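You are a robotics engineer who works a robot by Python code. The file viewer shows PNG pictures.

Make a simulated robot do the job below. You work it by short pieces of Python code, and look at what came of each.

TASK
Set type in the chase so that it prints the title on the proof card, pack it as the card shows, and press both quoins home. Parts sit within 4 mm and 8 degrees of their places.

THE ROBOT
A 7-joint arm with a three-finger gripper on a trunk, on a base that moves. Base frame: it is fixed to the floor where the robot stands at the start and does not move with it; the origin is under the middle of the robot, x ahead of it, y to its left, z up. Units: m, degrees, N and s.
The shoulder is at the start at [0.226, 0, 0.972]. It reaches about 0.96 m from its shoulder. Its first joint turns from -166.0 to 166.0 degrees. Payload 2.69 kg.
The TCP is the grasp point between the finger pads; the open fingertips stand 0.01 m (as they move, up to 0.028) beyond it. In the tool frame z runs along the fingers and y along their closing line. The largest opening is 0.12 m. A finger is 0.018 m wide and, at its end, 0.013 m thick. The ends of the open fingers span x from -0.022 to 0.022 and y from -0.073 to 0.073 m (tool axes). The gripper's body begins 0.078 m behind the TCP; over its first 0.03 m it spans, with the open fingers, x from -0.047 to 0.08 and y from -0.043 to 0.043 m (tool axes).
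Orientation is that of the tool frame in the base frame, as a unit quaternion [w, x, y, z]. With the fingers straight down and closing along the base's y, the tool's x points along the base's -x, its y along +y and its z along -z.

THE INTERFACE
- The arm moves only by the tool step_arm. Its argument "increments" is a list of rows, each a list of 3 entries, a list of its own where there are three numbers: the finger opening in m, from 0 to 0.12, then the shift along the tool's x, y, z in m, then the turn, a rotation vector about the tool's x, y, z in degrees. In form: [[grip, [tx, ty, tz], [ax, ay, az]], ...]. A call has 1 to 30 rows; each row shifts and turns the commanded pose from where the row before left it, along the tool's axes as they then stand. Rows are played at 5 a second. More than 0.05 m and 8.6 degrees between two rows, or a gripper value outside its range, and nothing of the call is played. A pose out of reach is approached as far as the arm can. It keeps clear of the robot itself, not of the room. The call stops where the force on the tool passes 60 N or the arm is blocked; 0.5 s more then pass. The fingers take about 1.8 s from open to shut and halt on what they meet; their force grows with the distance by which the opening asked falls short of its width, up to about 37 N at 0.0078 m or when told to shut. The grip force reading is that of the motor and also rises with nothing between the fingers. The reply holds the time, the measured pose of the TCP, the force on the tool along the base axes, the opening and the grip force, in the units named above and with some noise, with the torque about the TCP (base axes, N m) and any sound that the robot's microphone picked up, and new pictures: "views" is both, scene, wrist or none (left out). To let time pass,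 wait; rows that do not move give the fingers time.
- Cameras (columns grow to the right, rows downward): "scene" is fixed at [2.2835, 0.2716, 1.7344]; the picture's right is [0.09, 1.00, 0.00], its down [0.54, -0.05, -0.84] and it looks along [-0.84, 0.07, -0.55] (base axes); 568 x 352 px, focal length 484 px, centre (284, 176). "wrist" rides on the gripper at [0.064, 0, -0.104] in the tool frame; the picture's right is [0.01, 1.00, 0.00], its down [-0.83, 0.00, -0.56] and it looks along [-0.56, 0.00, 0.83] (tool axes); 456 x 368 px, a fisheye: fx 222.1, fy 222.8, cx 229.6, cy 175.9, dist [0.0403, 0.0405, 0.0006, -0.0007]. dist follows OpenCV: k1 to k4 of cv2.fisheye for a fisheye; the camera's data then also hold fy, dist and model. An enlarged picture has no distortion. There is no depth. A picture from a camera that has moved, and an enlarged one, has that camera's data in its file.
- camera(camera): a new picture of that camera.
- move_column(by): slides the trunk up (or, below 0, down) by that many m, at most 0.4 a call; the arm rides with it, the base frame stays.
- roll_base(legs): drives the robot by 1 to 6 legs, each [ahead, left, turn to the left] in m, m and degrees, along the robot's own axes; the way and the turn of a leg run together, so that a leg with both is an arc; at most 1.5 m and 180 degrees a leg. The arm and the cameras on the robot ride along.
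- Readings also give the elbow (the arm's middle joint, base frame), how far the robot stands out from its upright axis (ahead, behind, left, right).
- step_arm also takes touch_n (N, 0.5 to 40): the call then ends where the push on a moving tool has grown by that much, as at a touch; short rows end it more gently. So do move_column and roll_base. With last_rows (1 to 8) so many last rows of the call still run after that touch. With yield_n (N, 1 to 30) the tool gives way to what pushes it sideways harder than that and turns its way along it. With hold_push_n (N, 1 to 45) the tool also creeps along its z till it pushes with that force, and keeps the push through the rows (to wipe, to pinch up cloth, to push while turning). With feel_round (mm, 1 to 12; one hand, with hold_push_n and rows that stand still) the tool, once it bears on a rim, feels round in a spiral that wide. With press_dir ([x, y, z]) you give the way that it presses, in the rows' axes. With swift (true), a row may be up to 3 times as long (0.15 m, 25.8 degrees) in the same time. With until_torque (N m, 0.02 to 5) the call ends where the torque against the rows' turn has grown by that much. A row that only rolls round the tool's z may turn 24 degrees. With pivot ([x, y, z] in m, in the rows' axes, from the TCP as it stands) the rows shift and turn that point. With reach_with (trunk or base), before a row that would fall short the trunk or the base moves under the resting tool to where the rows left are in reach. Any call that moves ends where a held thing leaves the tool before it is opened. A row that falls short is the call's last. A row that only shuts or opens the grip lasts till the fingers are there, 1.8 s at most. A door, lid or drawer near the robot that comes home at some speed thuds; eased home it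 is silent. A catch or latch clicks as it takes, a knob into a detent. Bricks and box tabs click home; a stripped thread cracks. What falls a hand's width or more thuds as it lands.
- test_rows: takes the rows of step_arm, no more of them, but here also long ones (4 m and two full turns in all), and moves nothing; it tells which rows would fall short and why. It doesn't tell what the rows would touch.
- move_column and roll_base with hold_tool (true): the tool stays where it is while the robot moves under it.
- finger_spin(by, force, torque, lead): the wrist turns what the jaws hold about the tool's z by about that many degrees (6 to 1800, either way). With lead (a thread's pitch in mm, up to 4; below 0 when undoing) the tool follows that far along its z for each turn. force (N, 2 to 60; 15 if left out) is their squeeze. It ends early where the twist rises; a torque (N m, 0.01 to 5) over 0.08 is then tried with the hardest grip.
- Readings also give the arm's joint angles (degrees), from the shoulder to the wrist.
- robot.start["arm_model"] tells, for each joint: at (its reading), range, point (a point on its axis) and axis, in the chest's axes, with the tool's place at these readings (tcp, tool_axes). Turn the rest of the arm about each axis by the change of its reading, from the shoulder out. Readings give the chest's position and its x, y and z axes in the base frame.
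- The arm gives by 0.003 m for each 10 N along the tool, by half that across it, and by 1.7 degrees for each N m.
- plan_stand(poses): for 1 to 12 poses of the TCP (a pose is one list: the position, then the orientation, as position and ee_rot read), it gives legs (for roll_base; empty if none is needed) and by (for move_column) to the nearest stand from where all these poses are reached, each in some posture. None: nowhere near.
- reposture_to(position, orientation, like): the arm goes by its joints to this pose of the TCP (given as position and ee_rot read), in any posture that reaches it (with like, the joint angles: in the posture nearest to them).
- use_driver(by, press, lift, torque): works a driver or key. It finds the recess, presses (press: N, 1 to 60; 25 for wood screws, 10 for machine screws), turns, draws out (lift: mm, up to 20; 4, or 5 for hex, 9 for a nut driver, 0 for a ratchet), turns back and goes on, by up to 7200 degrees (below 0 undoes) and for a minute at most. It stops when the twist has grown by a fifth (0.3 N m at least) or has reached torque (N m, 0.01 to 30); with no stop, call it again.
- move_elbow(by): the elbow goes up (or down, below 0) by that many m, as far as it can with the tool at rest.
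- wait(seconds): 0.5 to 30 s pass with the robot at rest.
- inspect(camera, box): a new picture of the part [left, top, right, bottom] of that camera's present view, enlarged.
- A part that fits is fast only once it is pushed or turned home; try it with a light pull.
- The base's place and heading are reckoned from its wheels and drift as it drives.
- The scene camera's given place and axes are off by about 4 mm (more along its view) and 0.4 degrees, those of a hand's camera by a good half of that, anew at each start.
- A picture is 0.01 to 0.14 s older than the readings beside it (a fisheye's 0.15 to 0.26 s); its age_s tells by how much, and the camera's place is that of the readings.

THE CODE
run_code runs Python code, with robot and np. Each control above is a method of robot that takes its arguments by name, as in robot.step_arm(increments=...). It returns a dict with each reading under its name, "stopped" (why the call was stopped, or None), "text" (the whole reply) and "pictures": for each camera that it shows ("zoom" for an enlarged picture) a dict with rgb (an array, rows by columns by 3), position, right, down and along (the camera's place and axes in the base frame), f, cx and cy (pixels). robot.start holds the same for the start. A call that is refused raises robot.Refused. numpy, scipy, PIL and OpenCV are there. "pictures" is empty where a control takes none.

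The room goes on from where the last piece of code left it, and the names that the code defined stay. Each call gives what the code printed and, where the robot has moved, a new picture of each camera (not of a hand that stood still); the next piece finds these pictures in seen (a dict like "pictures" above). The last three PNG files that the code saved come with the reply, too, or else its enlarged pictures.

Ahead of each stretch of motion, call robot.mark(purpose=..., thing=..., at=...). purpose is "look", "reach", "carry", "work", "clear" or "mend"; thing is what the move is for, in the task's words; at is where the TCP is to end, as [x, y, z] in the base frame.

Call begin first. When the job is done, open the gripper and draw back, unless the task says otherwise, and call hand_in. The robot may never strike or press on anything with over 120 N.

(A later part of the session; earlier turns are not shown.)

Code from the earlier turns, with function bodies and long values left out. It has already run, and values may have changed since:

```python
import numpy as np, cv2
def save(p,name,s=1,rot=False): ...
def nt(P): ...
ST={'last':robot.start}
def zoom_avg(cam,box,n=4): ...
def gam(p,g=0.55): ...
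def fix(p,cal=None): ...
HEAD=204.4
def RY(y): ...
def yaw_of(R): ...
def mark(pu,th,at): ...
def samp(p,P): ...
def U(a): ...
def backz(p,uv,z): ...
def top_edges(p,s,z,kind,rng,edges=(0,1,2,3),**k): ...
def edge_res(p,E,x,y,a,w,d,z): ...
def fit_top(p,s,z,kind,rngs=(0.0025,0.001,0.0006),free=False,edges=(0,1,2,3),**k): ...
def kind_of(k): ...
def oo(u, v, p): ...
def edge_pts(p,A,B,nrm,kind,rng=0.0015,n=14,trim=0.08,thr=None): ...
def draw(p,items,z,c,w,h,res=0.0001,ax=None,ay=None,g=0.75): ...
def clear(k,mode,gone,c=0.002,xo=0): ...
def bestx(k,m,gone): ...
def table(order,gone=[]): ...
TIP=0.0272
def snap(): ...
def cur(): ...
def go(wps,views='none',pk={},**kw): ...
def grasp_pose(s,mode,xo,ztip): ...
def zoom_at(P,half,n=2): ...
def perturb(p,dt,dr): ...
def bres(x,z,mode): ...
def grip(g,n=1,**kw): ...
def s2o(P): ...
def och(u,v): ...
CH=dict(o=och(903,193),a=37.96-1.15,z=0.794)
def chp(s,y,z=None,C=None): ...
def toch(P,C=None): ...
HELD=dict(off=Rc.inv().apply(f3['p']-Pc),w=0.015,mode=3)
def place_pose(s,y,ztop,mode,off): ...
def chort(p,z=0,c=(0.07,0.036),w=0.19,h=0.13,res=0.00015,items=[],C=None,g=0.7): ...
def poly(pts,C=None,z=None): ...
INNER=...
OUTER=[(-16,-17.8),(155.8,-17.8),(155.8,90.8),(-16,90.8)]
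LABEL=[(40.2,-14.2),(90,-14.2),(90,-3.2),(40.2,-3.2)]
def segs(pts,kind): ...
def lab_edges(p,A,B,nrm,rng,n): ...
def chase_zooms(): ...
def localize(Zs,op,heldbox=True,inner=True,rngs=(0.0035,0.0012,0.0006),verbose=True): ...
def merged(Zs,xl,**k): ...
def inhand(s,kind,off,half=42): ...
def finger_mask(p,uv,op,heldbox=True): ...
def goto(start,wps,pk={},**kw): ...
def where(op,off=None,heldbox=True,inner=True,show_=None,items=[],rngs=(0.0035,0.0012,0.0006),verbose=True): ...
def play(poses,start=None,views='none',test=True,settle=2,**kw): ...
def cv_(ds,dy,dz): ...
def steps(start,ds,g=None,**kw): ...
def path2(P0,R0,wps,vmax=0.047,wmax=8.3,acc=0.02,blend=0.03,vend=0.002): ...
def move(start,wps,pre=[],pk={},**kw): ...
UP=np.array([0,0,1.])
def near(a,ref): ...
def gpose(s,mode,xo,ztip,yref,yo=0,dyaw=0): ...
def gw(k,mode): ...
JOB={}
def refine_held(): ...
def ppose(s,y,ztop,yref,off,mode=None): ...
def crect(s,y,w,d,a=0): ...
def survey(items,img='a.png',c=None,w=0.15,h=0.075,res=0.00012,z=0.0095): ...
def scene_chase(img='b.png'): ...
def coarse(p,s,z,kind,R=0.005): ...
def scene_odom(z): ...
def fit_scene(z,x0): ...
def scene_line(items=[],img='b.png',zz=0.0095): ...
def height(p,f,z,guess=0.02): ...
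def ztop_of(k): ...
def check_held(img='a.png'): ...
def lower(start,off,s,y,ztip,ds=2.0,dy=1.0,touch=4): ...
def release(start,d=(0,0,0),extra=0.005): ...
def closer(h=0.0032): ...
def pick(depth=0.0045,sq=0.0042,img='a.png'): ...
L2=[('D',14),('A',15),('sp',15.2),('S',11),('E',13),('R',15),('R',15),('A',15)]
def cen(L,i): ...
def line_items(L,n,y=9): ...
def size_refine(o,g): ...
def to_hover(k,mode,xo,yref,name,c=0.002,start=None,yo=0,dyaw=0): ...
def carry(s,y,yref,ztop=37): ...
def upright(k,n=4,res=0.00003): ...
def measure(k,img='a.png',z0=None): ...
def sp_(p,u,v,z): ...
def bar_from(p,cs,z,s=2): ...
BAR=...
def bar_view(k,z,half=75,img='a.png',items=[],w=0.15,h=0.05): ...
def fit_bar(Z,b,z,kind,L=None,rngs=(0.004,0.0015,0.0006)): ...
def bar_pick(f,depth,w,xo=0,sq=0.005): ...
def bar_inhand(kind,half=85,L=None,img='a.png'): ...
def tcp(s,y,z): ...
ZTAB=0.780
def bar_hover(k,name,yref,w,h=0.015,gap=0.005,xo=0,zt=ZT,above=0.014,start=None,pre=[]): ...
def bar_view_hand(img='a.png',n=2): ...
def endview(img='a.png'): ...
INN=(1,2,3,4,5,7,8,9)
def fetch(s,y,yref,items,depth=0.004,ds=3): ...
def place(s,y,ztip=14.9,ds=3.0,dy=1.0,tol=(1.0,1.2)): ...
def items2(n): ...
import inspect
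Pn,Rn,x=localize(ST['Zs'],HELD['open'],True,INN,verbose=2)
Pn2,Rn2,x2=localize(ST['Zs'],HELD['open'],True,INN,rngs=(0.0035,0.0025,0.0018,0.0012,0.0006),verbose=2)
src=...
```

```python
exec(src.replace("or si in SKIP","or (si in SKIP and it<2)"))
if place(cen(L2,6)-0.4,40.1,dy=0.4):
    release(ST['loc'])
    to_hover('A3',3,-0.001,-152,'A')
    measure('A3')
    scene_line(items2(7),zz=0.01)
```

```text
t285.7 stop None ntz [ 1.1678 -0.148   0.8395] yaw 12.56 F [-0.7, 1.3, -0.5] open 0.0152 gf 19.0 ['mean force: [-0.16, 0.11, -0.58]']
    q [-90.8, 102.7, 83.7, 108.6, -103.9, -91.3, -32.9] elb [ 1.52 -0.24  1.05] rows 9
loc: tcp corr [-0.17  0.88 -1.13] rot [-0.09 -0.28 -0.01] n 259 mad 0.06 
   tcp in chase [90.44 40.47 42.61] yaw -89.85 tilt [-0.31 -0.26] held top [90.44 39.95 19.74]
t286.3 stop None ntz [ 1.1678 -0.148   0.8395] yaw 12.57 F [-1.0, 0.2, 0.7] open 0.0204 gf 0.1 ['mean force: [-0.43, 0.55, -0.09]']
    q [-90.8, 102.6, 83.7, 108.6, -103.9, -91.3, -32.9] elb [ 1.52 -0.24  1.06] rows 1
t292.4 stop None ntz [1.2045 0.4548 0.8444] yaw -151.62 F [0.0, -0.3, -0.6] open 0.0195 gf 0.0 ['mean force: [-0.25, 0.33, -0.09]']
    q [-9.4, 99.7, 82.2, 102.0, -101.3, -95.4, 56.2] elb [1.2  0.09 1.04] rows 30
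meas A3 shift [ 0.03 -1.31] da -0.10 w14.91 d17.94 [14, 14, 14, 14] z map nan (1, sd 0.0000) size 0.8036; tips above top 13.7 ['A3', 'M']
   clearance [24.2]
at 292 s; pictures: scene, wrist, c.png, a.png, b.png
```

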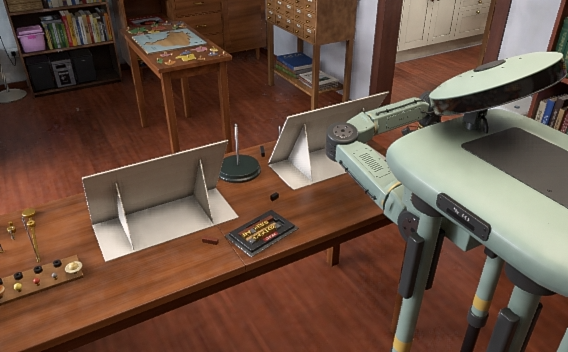

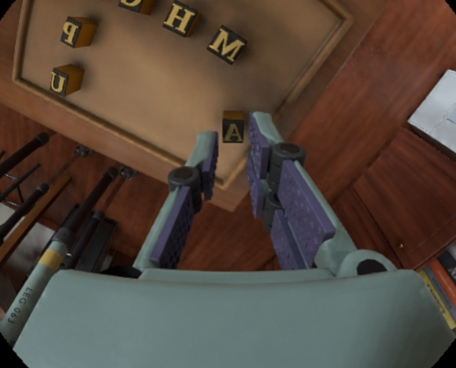

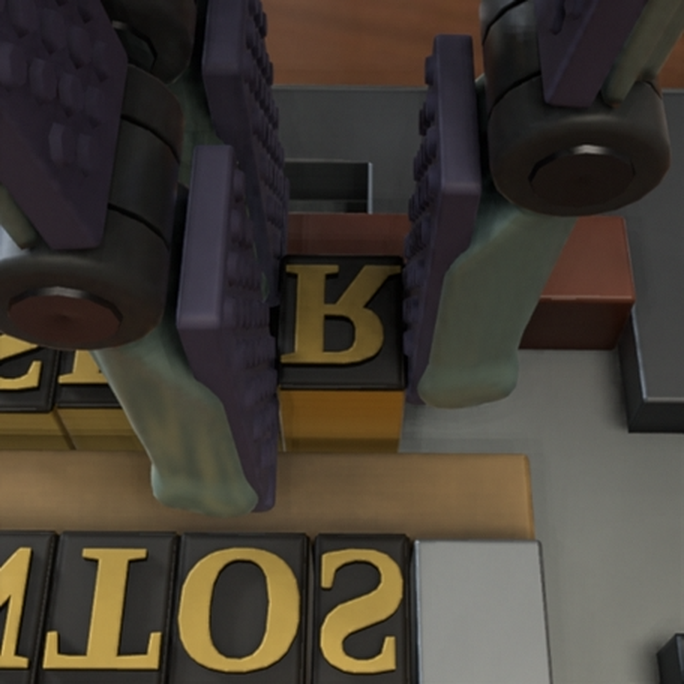

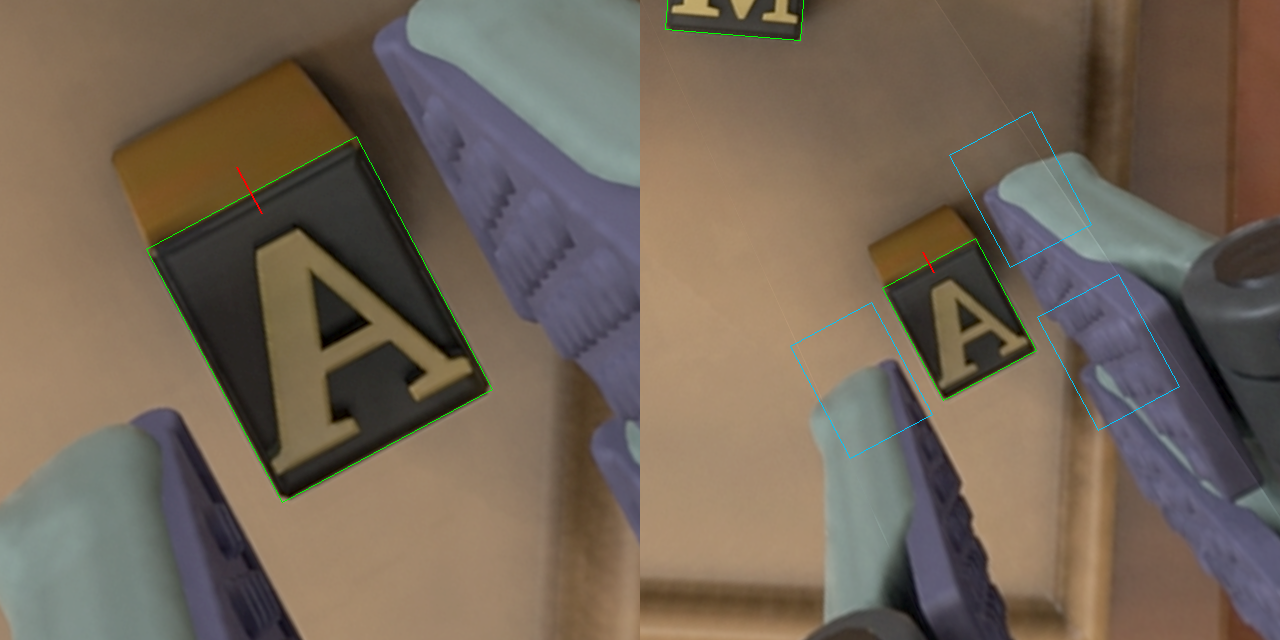

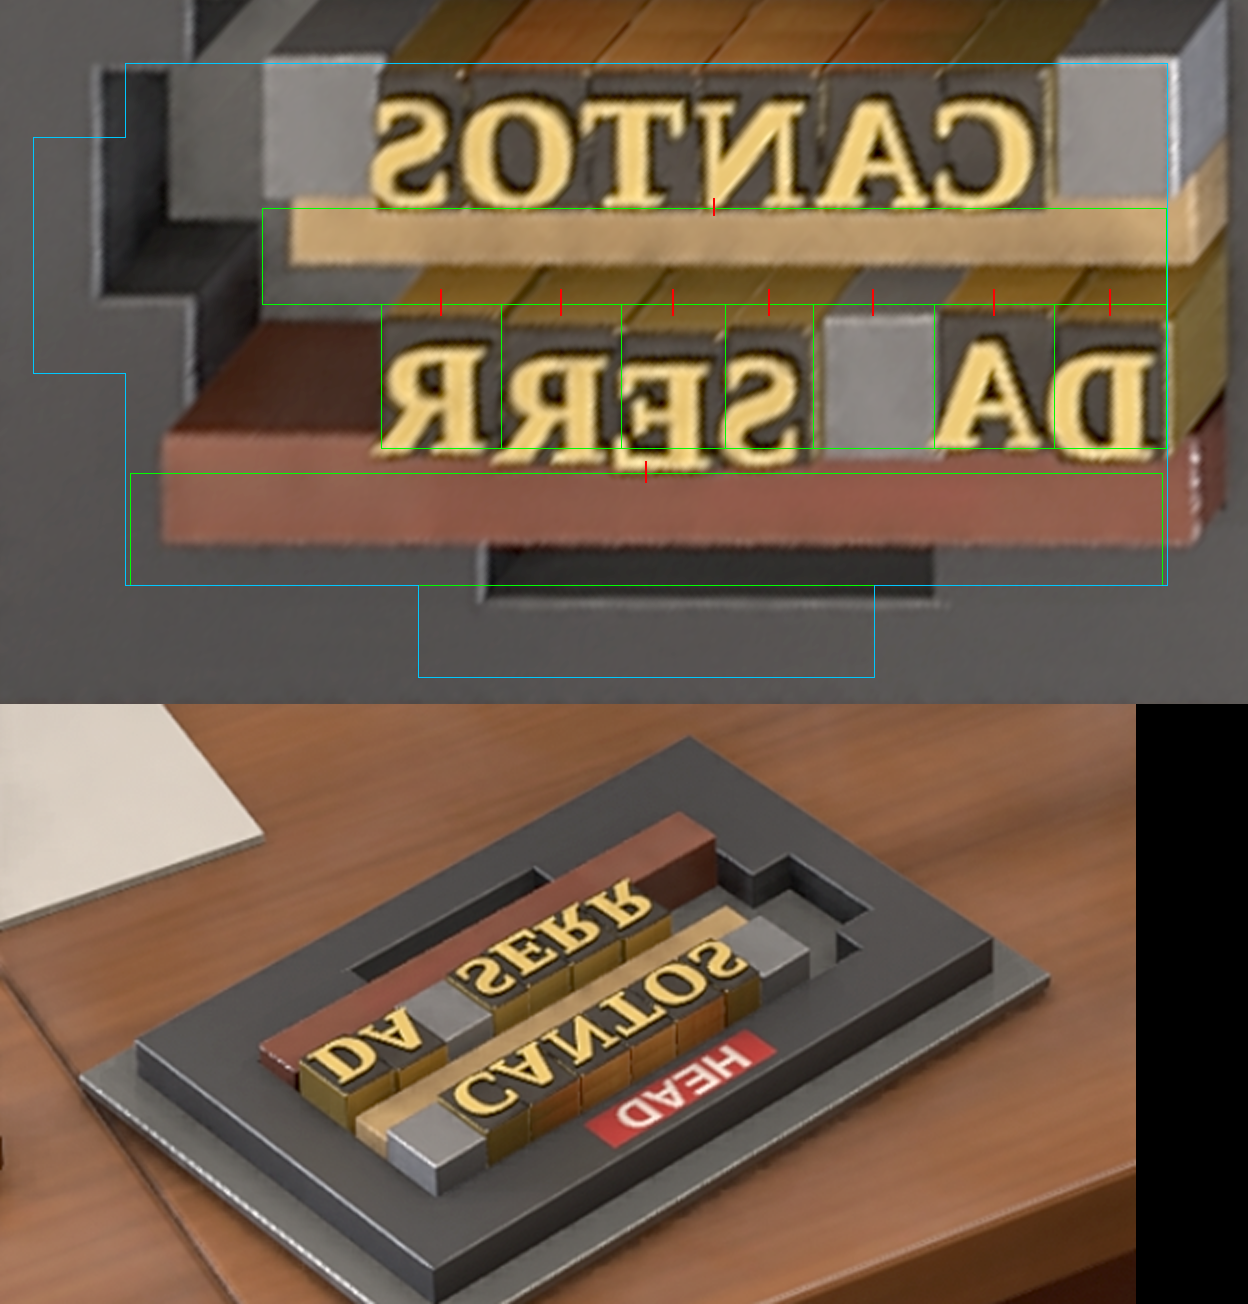

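```python
fetch(cen(L2,7),40.3,12,items2(7))
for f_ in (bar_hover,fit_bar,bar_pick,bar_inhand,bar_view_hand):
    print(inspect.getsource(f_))
print(BAR)
```

```text
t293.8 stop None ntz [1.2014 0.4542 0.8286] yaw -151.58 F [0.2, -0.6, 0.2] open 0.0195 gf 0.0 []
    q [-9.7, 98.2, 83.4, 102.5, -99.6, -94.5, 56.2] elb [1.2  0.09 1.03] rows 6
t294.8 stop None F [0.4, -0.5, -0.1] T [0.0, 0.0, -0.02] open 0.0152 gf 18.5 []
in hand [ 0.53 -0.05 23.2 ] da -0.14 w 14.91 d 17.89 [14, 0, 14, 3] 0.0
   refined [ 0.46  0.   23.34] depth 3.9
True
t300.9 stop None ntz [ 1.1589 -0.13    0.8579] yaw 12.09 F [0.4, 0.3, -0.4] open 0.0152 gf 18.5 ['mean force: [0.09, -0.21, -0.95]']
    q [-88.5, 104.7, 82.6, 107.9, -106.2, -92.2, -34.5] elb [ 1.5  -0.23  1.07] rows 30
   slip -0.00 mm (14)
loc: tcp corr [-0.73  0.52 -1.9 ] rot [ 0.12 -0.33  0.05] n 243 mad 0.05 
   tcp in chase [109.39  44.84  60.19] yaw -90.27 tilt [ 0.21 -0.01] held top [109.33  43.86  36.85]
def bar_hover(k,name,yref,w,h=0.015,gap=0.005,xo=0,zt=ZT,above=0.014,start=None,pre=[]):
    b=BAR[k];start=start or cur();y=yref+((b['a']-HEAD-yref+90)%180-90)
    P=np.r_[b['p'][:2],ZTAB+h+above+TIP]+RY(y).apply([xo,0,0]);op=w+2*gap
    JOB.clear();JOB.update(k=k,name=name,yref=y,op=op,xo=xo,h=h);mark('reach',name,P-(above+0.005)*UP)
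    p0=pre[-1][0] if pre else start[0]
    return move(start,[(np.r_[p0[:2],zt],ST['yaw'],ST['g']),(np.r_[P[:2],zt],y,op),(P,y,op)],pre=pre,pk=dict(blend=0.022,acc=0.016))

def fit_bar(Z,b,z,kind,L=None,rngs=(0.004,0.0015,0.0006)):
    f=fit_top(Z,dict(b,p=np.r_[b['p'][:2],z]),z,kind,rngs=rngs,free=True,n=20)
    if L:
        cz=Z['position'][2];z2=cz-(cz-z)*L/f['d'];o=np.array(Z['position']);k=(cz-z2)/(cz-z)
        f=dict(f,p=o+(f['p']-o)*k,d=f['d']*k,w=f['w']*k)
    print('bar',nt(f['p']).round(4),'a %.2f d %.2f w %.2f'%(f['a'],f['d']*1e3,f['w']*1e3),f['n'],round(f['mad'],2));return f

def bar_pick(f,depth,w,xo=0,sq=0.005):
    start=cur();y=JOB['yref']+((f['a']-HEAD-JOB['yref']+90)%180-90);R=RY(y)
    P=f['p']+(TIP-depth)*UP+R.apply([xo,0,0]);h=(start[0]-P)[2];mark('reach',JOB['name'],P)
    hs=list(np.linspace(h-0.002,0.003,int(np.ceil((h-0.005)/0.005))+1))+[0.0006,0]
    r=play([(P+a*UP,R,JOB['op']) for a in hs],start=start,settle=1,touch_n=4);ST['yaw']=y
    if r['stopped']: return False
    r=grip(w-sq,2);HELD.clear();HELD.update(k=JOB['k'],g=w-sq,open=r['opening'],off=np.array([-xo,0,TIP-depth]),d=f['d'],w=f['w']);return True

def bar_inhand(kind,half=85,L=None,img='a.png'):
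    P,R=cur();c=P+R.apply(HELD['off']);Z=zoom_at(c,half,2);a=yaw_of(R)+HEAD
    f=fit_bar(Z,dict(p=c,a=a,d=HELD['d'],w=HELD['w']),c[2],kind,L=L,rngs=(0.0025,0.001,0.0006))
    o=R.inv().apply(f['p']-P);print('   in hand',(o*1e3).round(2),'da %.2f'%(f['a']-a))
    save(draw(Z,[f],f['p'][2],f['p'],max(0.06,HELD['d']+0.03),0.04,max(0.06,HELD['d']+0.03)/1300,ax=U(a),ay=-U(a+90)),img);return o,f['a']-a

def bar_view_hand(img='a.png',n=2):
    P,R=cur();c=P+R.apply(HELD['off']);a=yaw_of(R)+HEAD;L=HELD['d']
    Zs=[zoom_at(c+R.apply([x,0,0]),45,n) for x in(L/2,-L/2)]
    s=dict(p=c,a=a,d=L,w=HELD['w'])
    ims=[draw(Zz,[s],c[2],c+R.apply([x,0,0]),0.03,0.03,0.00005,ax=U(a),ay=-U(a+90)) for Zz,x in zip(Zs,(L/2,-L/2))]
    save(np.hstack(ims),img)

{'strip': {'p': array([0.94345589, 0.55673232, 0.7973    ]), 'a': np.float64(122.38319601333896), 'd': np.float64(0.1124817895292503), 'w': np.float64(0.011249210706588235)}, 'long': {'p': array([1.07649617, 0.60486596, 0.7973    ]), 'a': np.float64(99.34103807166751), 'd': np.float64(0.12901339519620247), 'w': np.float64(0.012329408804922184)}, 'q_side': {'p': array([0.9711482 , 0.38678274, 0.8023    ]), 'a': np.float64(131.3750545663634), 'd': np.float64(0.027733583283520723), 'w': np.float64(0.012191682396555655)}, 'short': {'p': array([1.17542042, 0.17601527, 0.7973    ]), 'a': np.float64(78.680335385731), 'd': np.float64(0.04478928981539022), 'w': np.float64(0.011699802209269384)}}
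at 301 s; pictures: scene, wrist, a.png, b.png
```

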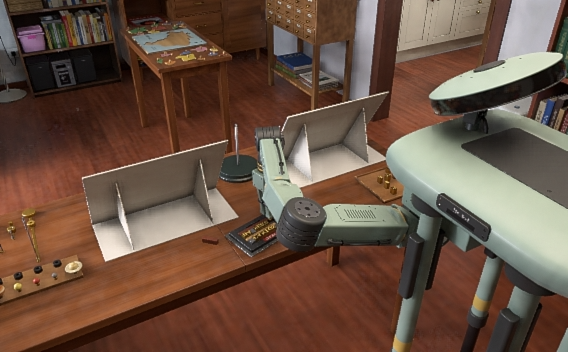

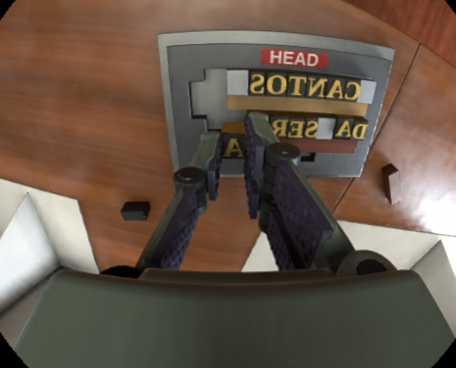

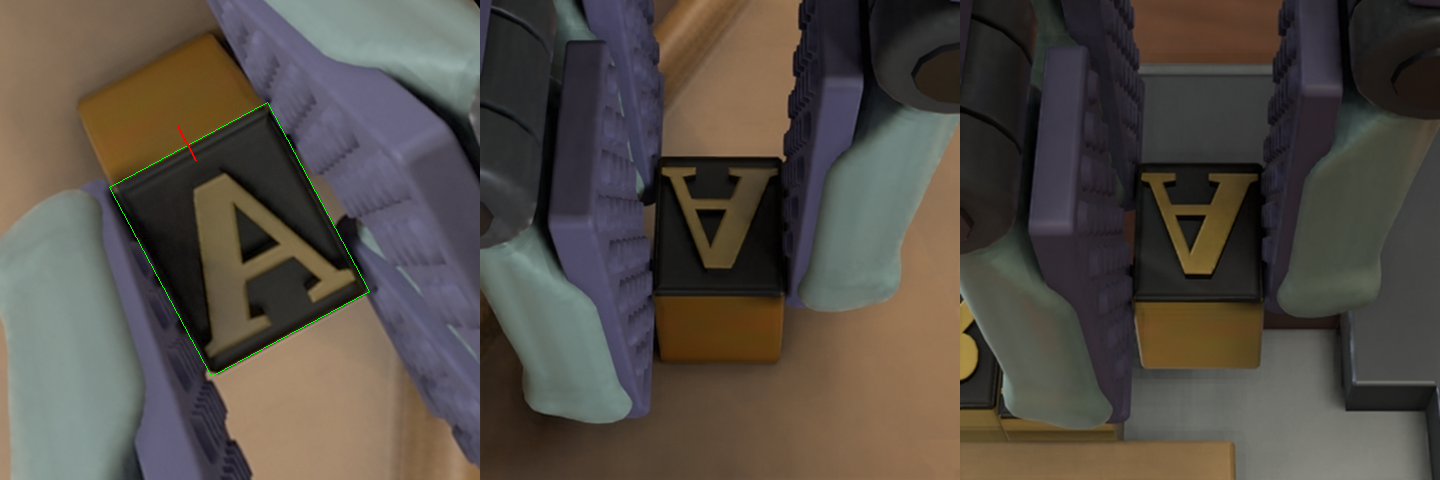

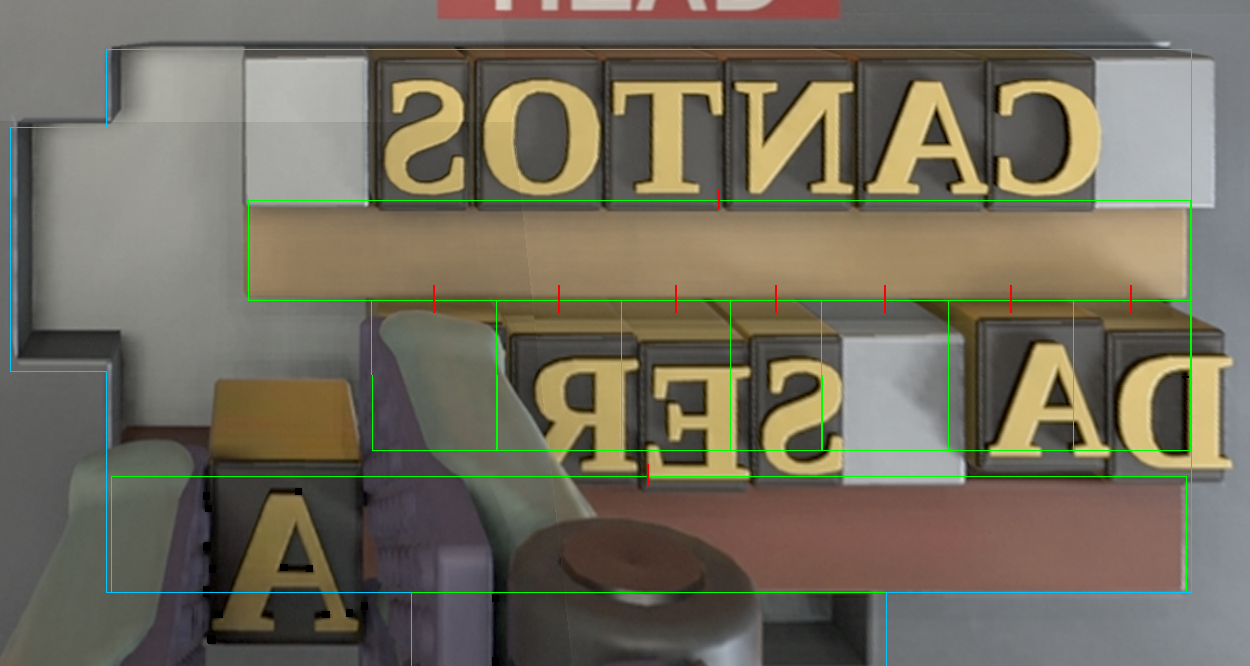

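```python
xl=ST['xl']
Zq=perturb(fix(zoom_avg('wrist',[105,180,170,245],2)),xl[:3],xl[3:]);Zk=perturb(fix(zoom_avg('wrist',[358,150,428,220],2)),xl[:3],xl[3:])
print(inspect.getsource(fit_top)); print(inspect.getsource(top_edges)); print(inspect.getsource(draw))
zb=CH['z']-0.0105
print(CH, ZTAB)
a=draw(Zq,[BAR['q_side']],ZTAB+0.02,BAR['q_side']['p'],0.07,0.07,0.0001);b=draw(Zk,[BAR['short']],ZTAB+0.015,BAR['short']['p'],0.07,0.07,0.0001)
save(np.hstack([gam(a,0.6),b]),'a.png')
```

```text
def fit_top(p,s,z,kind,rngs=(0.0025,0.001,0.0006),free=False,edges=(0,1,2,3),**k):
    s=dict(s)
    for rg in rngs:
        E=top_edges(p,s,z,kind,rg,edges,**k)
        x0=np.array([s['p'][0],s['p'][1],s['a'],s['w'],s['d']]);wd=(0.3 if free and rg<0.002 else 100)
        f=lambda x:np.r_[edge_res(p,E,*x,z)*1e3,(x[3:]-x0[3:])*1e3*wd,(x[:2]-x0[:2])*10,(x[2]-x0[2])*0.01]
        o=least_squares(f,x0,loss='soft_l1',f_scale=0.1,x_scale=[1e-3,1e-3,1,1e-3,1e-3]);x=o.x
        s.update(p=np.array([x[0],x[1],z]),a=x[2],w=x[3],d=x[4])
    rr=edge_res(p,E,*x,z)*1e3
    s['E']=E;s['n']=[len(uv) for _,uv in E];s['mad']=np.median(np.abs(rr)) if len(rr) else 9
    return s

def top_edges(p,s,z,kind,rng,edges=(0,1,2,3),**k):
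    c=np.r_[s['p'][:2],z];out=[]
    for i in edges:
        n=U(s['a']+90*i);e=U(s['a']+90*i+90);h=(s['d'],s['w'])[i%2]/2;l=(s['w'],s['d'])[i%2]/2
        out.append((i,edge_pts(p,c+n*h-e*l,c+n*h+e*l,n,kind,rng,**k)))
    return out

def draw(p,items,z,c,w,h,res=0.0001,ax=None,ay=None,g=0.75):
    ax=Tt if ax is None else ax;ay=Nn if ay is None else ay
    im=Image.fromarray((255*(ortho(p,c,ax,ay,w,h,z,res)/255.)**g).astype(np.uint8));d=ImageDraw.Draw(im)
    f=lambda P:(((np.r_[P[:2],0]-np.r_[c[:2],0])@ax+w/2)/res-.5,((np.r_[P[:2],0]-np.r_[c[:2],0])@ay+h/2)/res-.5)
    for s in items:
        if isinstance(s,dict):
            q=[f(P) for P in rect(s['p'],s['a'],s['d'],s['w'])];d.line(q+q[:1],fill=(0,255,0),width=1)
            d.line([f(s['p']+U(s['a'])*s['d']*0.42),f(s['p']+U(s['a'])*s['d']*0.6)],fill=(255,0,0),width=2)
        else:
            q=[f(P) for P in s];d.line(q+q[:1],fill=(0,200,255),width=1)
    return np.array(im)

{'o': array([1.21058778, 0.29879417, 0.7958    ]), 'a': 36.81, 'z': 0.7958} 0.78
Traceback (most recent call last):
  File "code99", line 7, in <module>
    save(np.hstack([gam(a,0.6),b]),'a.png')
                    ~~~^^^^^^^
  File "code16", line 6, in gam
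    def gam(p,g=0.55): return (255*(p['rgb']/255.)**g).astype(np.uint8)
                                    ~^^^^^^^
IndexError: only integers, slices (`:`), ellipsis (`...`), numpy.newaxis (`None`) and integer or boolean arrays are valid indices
at 301 s; pictures: 1124_zoom.png, 1125_zoom.png, 1126_zoom.png
```

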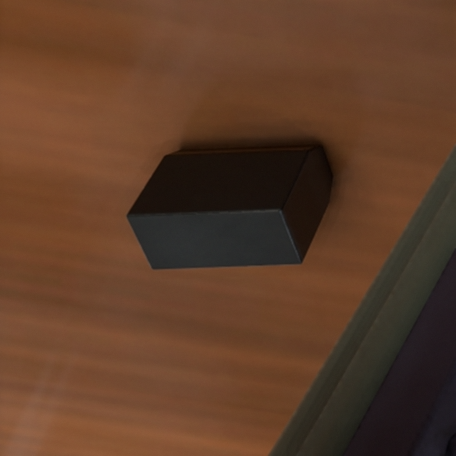

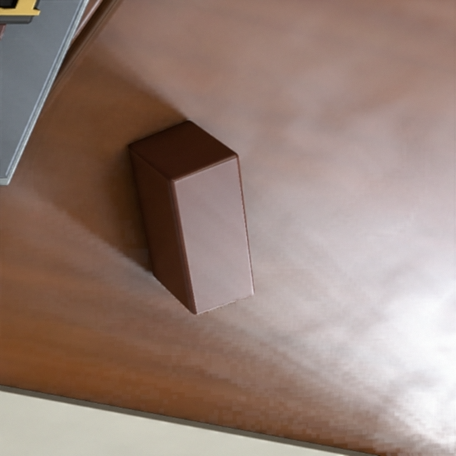

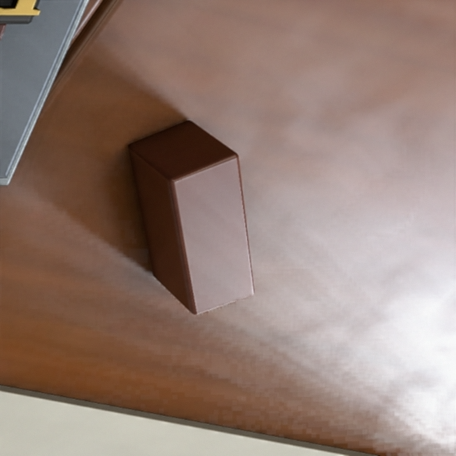

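```python
def from_corners(Z,uv,z):
    P=backz(Z,np.array(uv,float),z);c=P.mean(0);e1=(P[1]-P[0]+P[2]-P[3])/2;e2=(P[3]-P[0]+P[2]-P[1])/2
    return dict(p=c,a=np.degrees(np.arctan2(e1[1],e1[0]))%180,d=np.linalg.norm(e1),w=np.linalg.norm(e2))
print(Zq['rgb'].shape)
q=from_corners(Zq,[(127,214),(281,209),(302,262),(153,268)],ZTAB+0.02)
k=from_corners(Zk,[(174,181),(196,313),(254,294),(238,155)],ZTAB+0.015)
for n_,o in(('q',q),('k',k)): print(n_,nt(o['p']).round(4),o['a'],o['d'],o['w'])
print(nt(BAR['q_side']['p']),nt(BAR['short']['p']))
a=draw(Zq,[q],ZTAB+0.02,q['p'],0.07,0.07,0.0001,g=0.6);b=draw(Zk,[k],ZTAB+0.015,k['p'],0.07,0.07,0.0001)
save(np.hstack([a,b]),'a.png')
```

```text
(456, 456, 3)
q [ 1.0432 -0.0485  0.8   ] 129.6276793010422 0.026862394953231148 0.012919782467108025
k [ 1.1351 -0.3208  0.795 ] 67.72250996755986 0.046397257821832814 0.012825546088845906
[ 1.04419046 -0.0489489   0.8023    ] [ 1.14314886 -0.32527715  0.7973    ]
at 301 s; pictures: a.png
```

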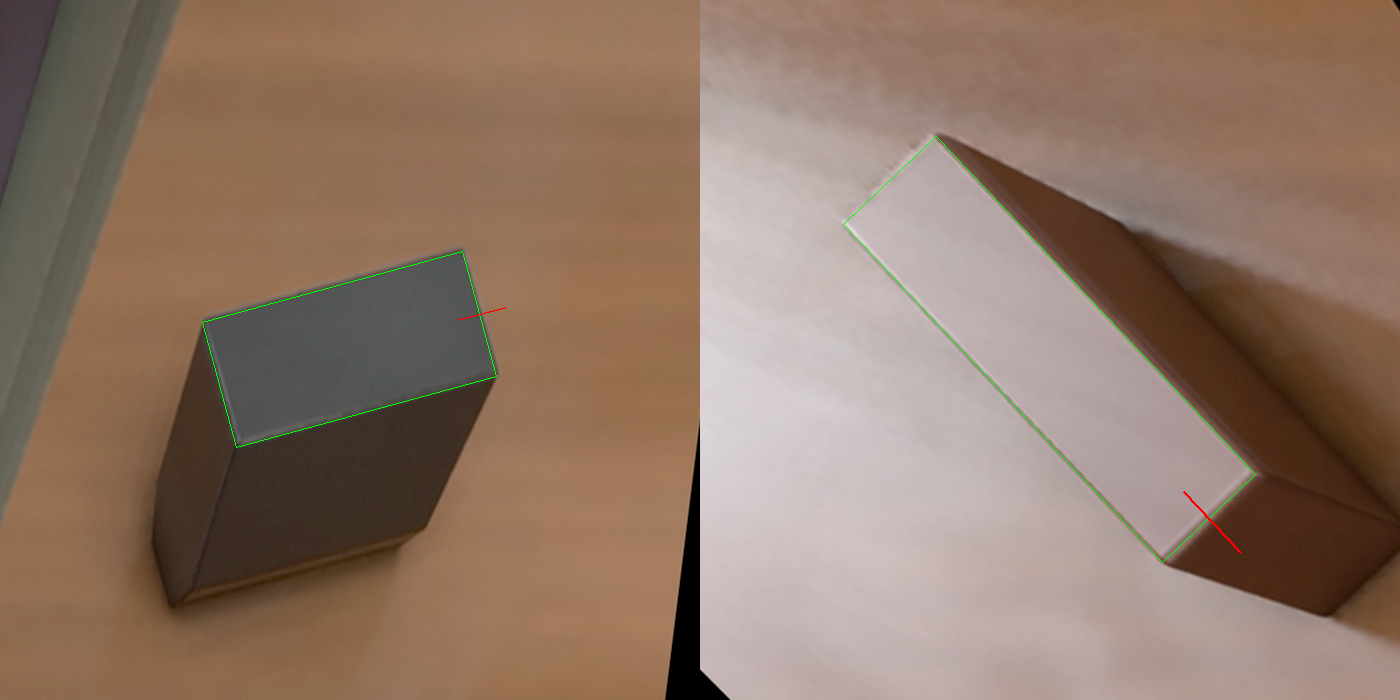

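```python
BAR['short']=dict(k,d=0.047,w=0.0134);BAR['q_side']=dict(q,d=0.0273,w=0.0133)
ok=place(cen(L2,7)-0.5,39.4,dy=1.0);print(ok)
survey(items2(8),'b.png',z=0.01,c=(0.068,0.034),h=0.08)
```

```text
t302.9 stop None ntz [ 1.1638 -0.1337  0.8392] yaw 12.60 F [0.4, 0.0, 0.0] open 0.0152 gf 18.9 ['mean force: [0.3, 0.05, -0.23]']
    q [-89.5, 103.1, 83.9, 109.5, -104.3, -91.0, -35.1] elb [ 1.51 -0.24  1.06] rows 9
loc: tcp corr [-0.04 -0.3  -1.13] rot [-0.08 -0.12 -0.06] n 291 mad 0.09 
   tcp in chase [105.34  40.05  42.31] yaw -89.87 tilt [-0.07 -0.18] held top [105.3   39.2   18.97]
True
at 303 s; pictures: scene, wrist, c.png, b.png
```

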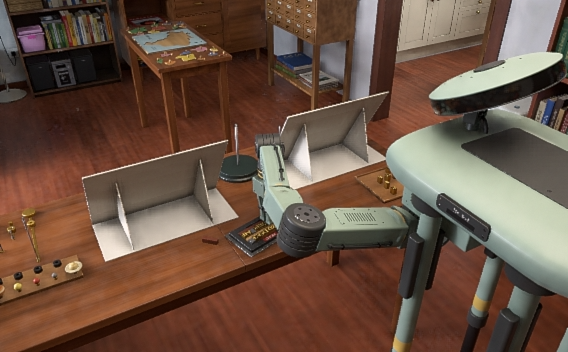

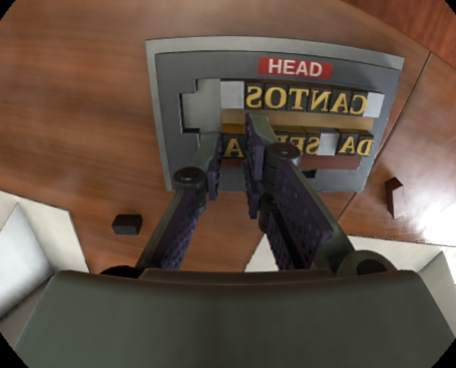

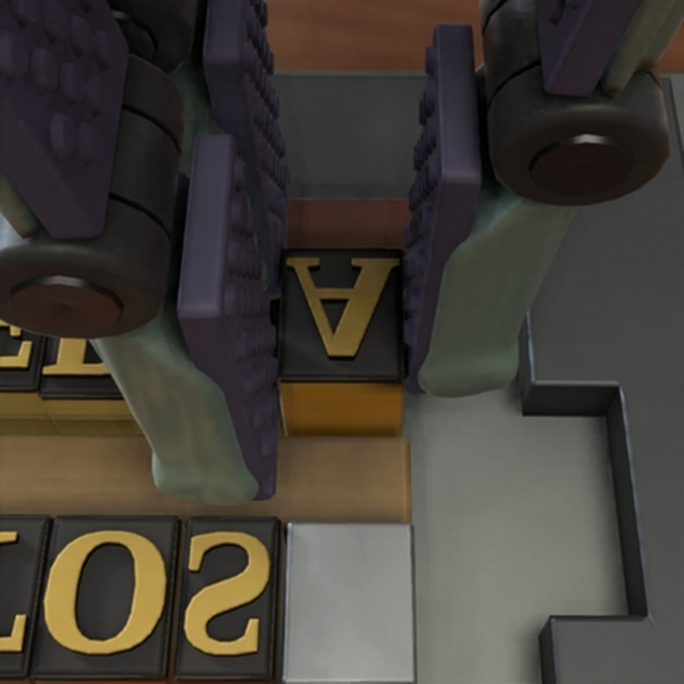

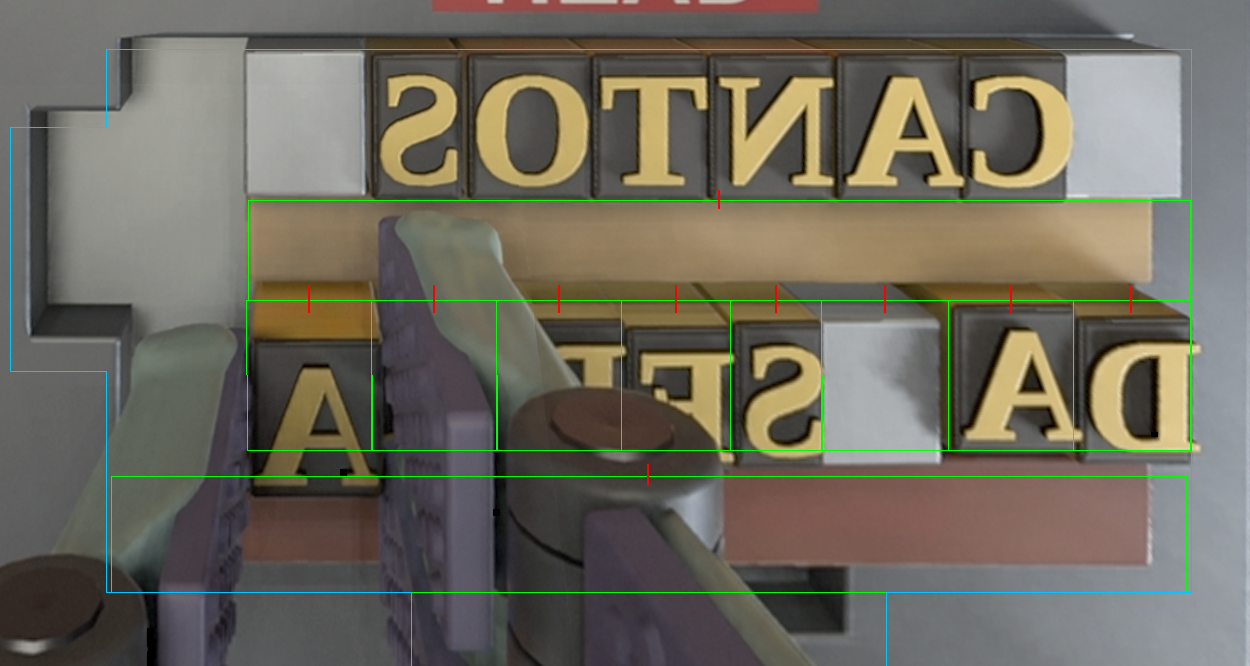

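```python
release(ST['loc'])
b=BAR['short'];start=cur();y=near(b['a']+90-HEAD,-47);print(y)
P=np.r_[b['p'][:2],ZTAB+0.015+0.013+TIP];op=0.055
JOB.clear();JOB.update(k='short',name='short stick',yref=y,op=op,xo=0,h=0.015);mark('reach','short stick',P-0.017*UP)
zt=0.872
r=move(start,[(np.r_[start[0][:2],zt],ST['yaw'],ST['g']),(np.r_[P[:2],zt],y,op),(P,y,op)],pk=dict(blend=0.018,acc=0.016))
Z=zoom_at(b['p'],75,2)
f=fit_bar(Z,b,ZTAB+0.015,'any',rngs=(0.003,0.0012,0.0006))
save(draw(Z,[f,b],f['p'][2],f['p'],0.09,0.06,0.00008,ax=U(f['a']),ay=-U(f['a']+90)),'a.png')
save(Z,'c.png',2)
scene_line(items2(8),zz=0.01)
```

```text
t303.6 stop None ntz [ 1.1638 -0.1338  0.8393] yaw 12.61 F [0.6, -0.2, 0.3] open 0.0203 gf 0.1 ['mean force: [-0.04, -0.15, 0.06]']
    q [-89.5, 103.1, 83.9, 109.5, -104.3, -91.0, -35.1] elb [ 1.51 -0.24  1.06] rows 1
-46.67749003244015
t306.9 stop None ntz [ 1.1345 -0.3194  0.8362] yaw -46.91 F [-0.4, -0.5, 0.0] open 0.0544 gf 0.1 ['mean force: [0.04, -0.02, -0.2]']
    q [-85.5, 98.1, 84.5, 76.1, -96.4, -97.1, 53.9] elb [ 1.49 -0.24  1.02] rows 16
bar [ 1.1336 -0.3213  0.795 ] a 67.91 d 48.01 w 13.58 [19, 20, 20, 20] 0.04
at 307 s; pictures: scene, wrist, a.png, c.png, b.png
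```

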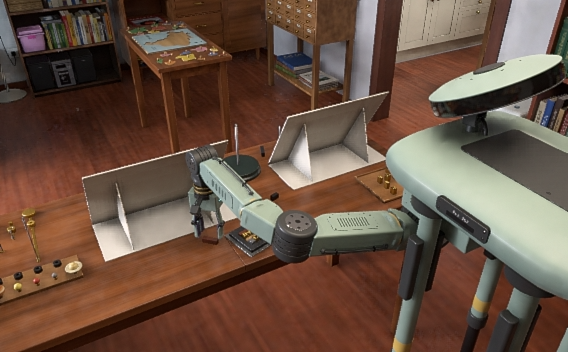

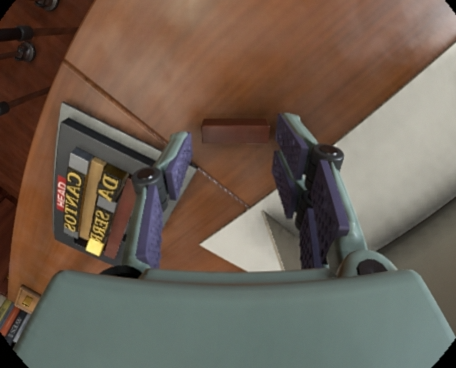

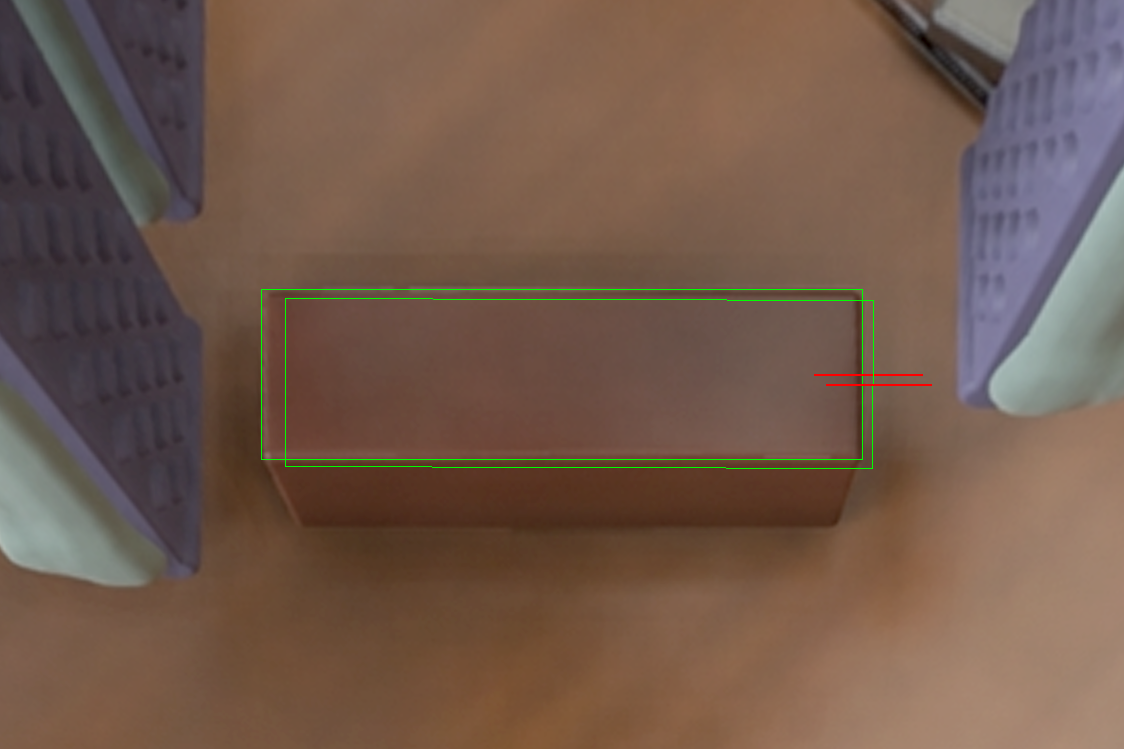

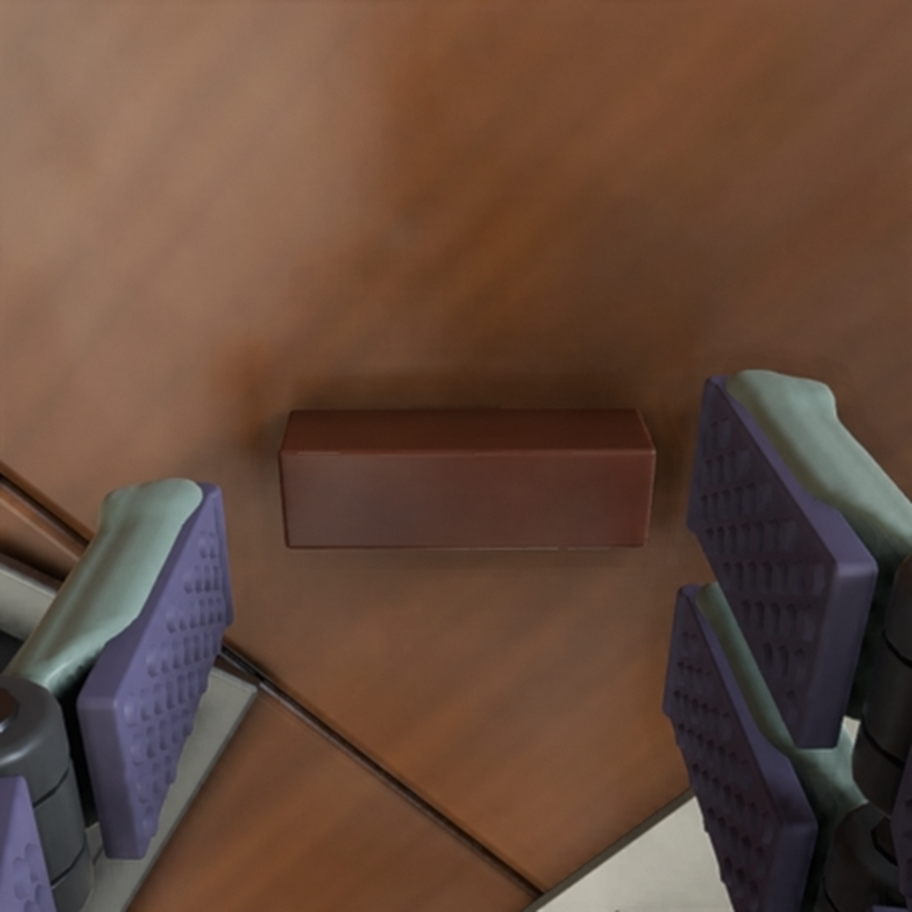

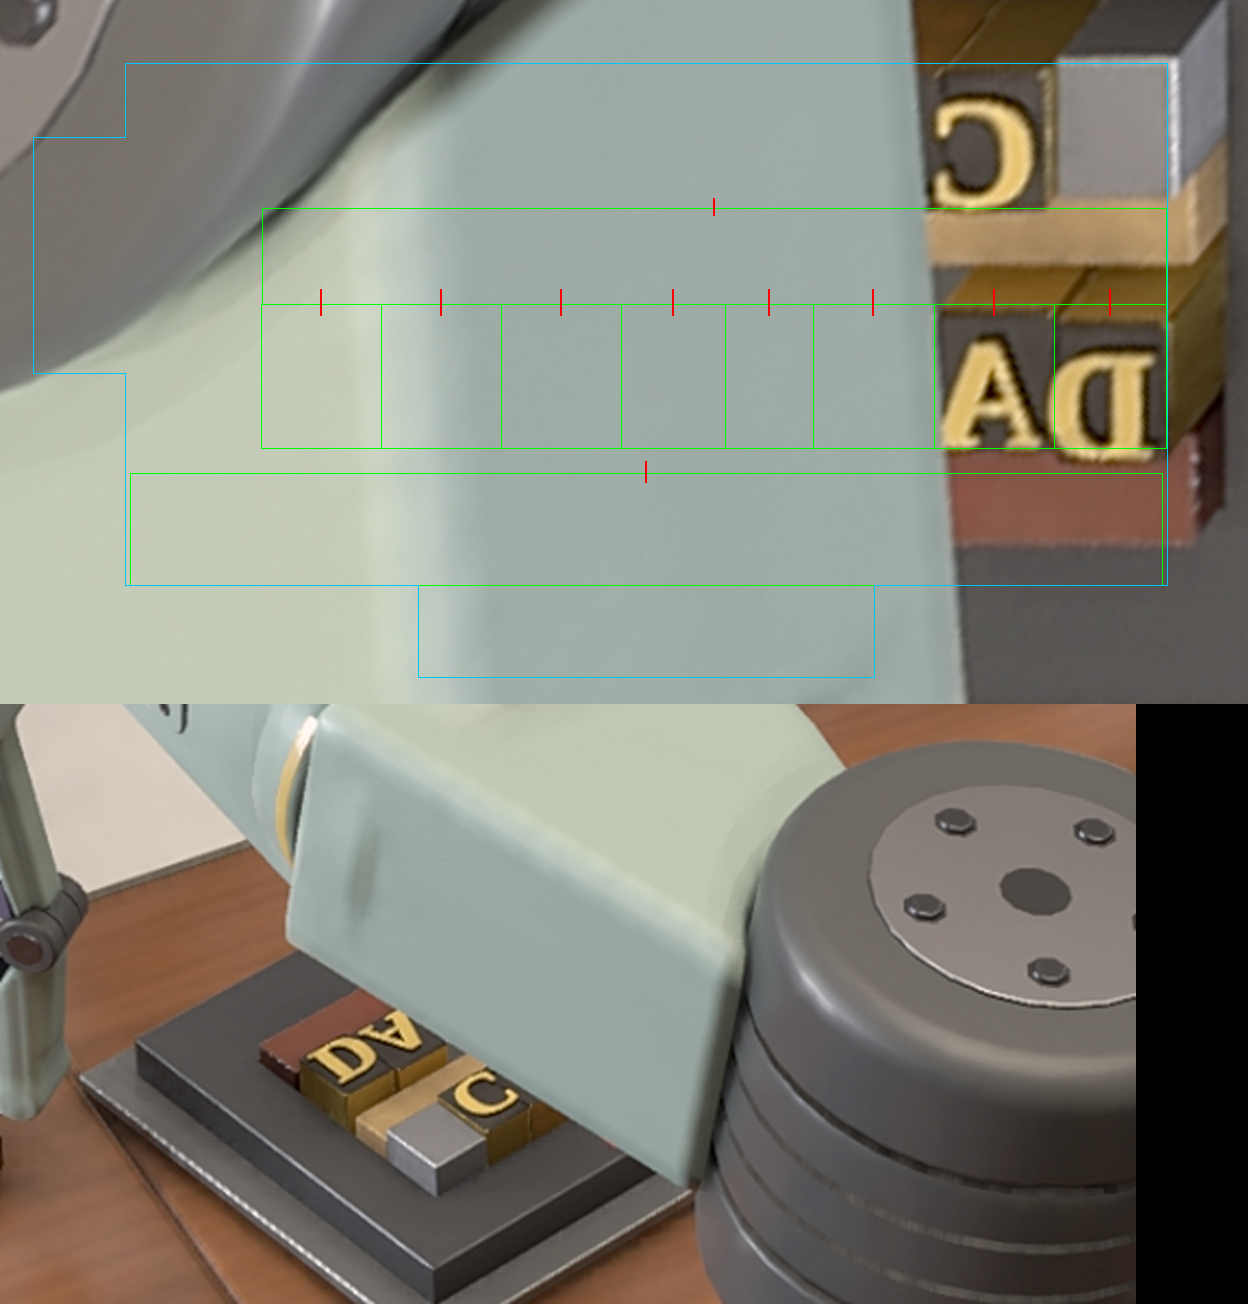

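```python
Zc=fix(zoom_avg('wrist',[55,190,135,270],2));save(Zc,'a.png',2)
save(draw(Zc,items2(8)+[poly(INNER)],CH['z']+0.01,chp(0.09,0.03),0.11,0.08,0.0001,ax=chp(0,0)*1e3-chp(0.001,0)*1e3,ay=chp(0,0.001)*1e3-chp(0,0)*1e3),'b.png')
```

```text
at 307 s; pictures: a.png, b.png
```

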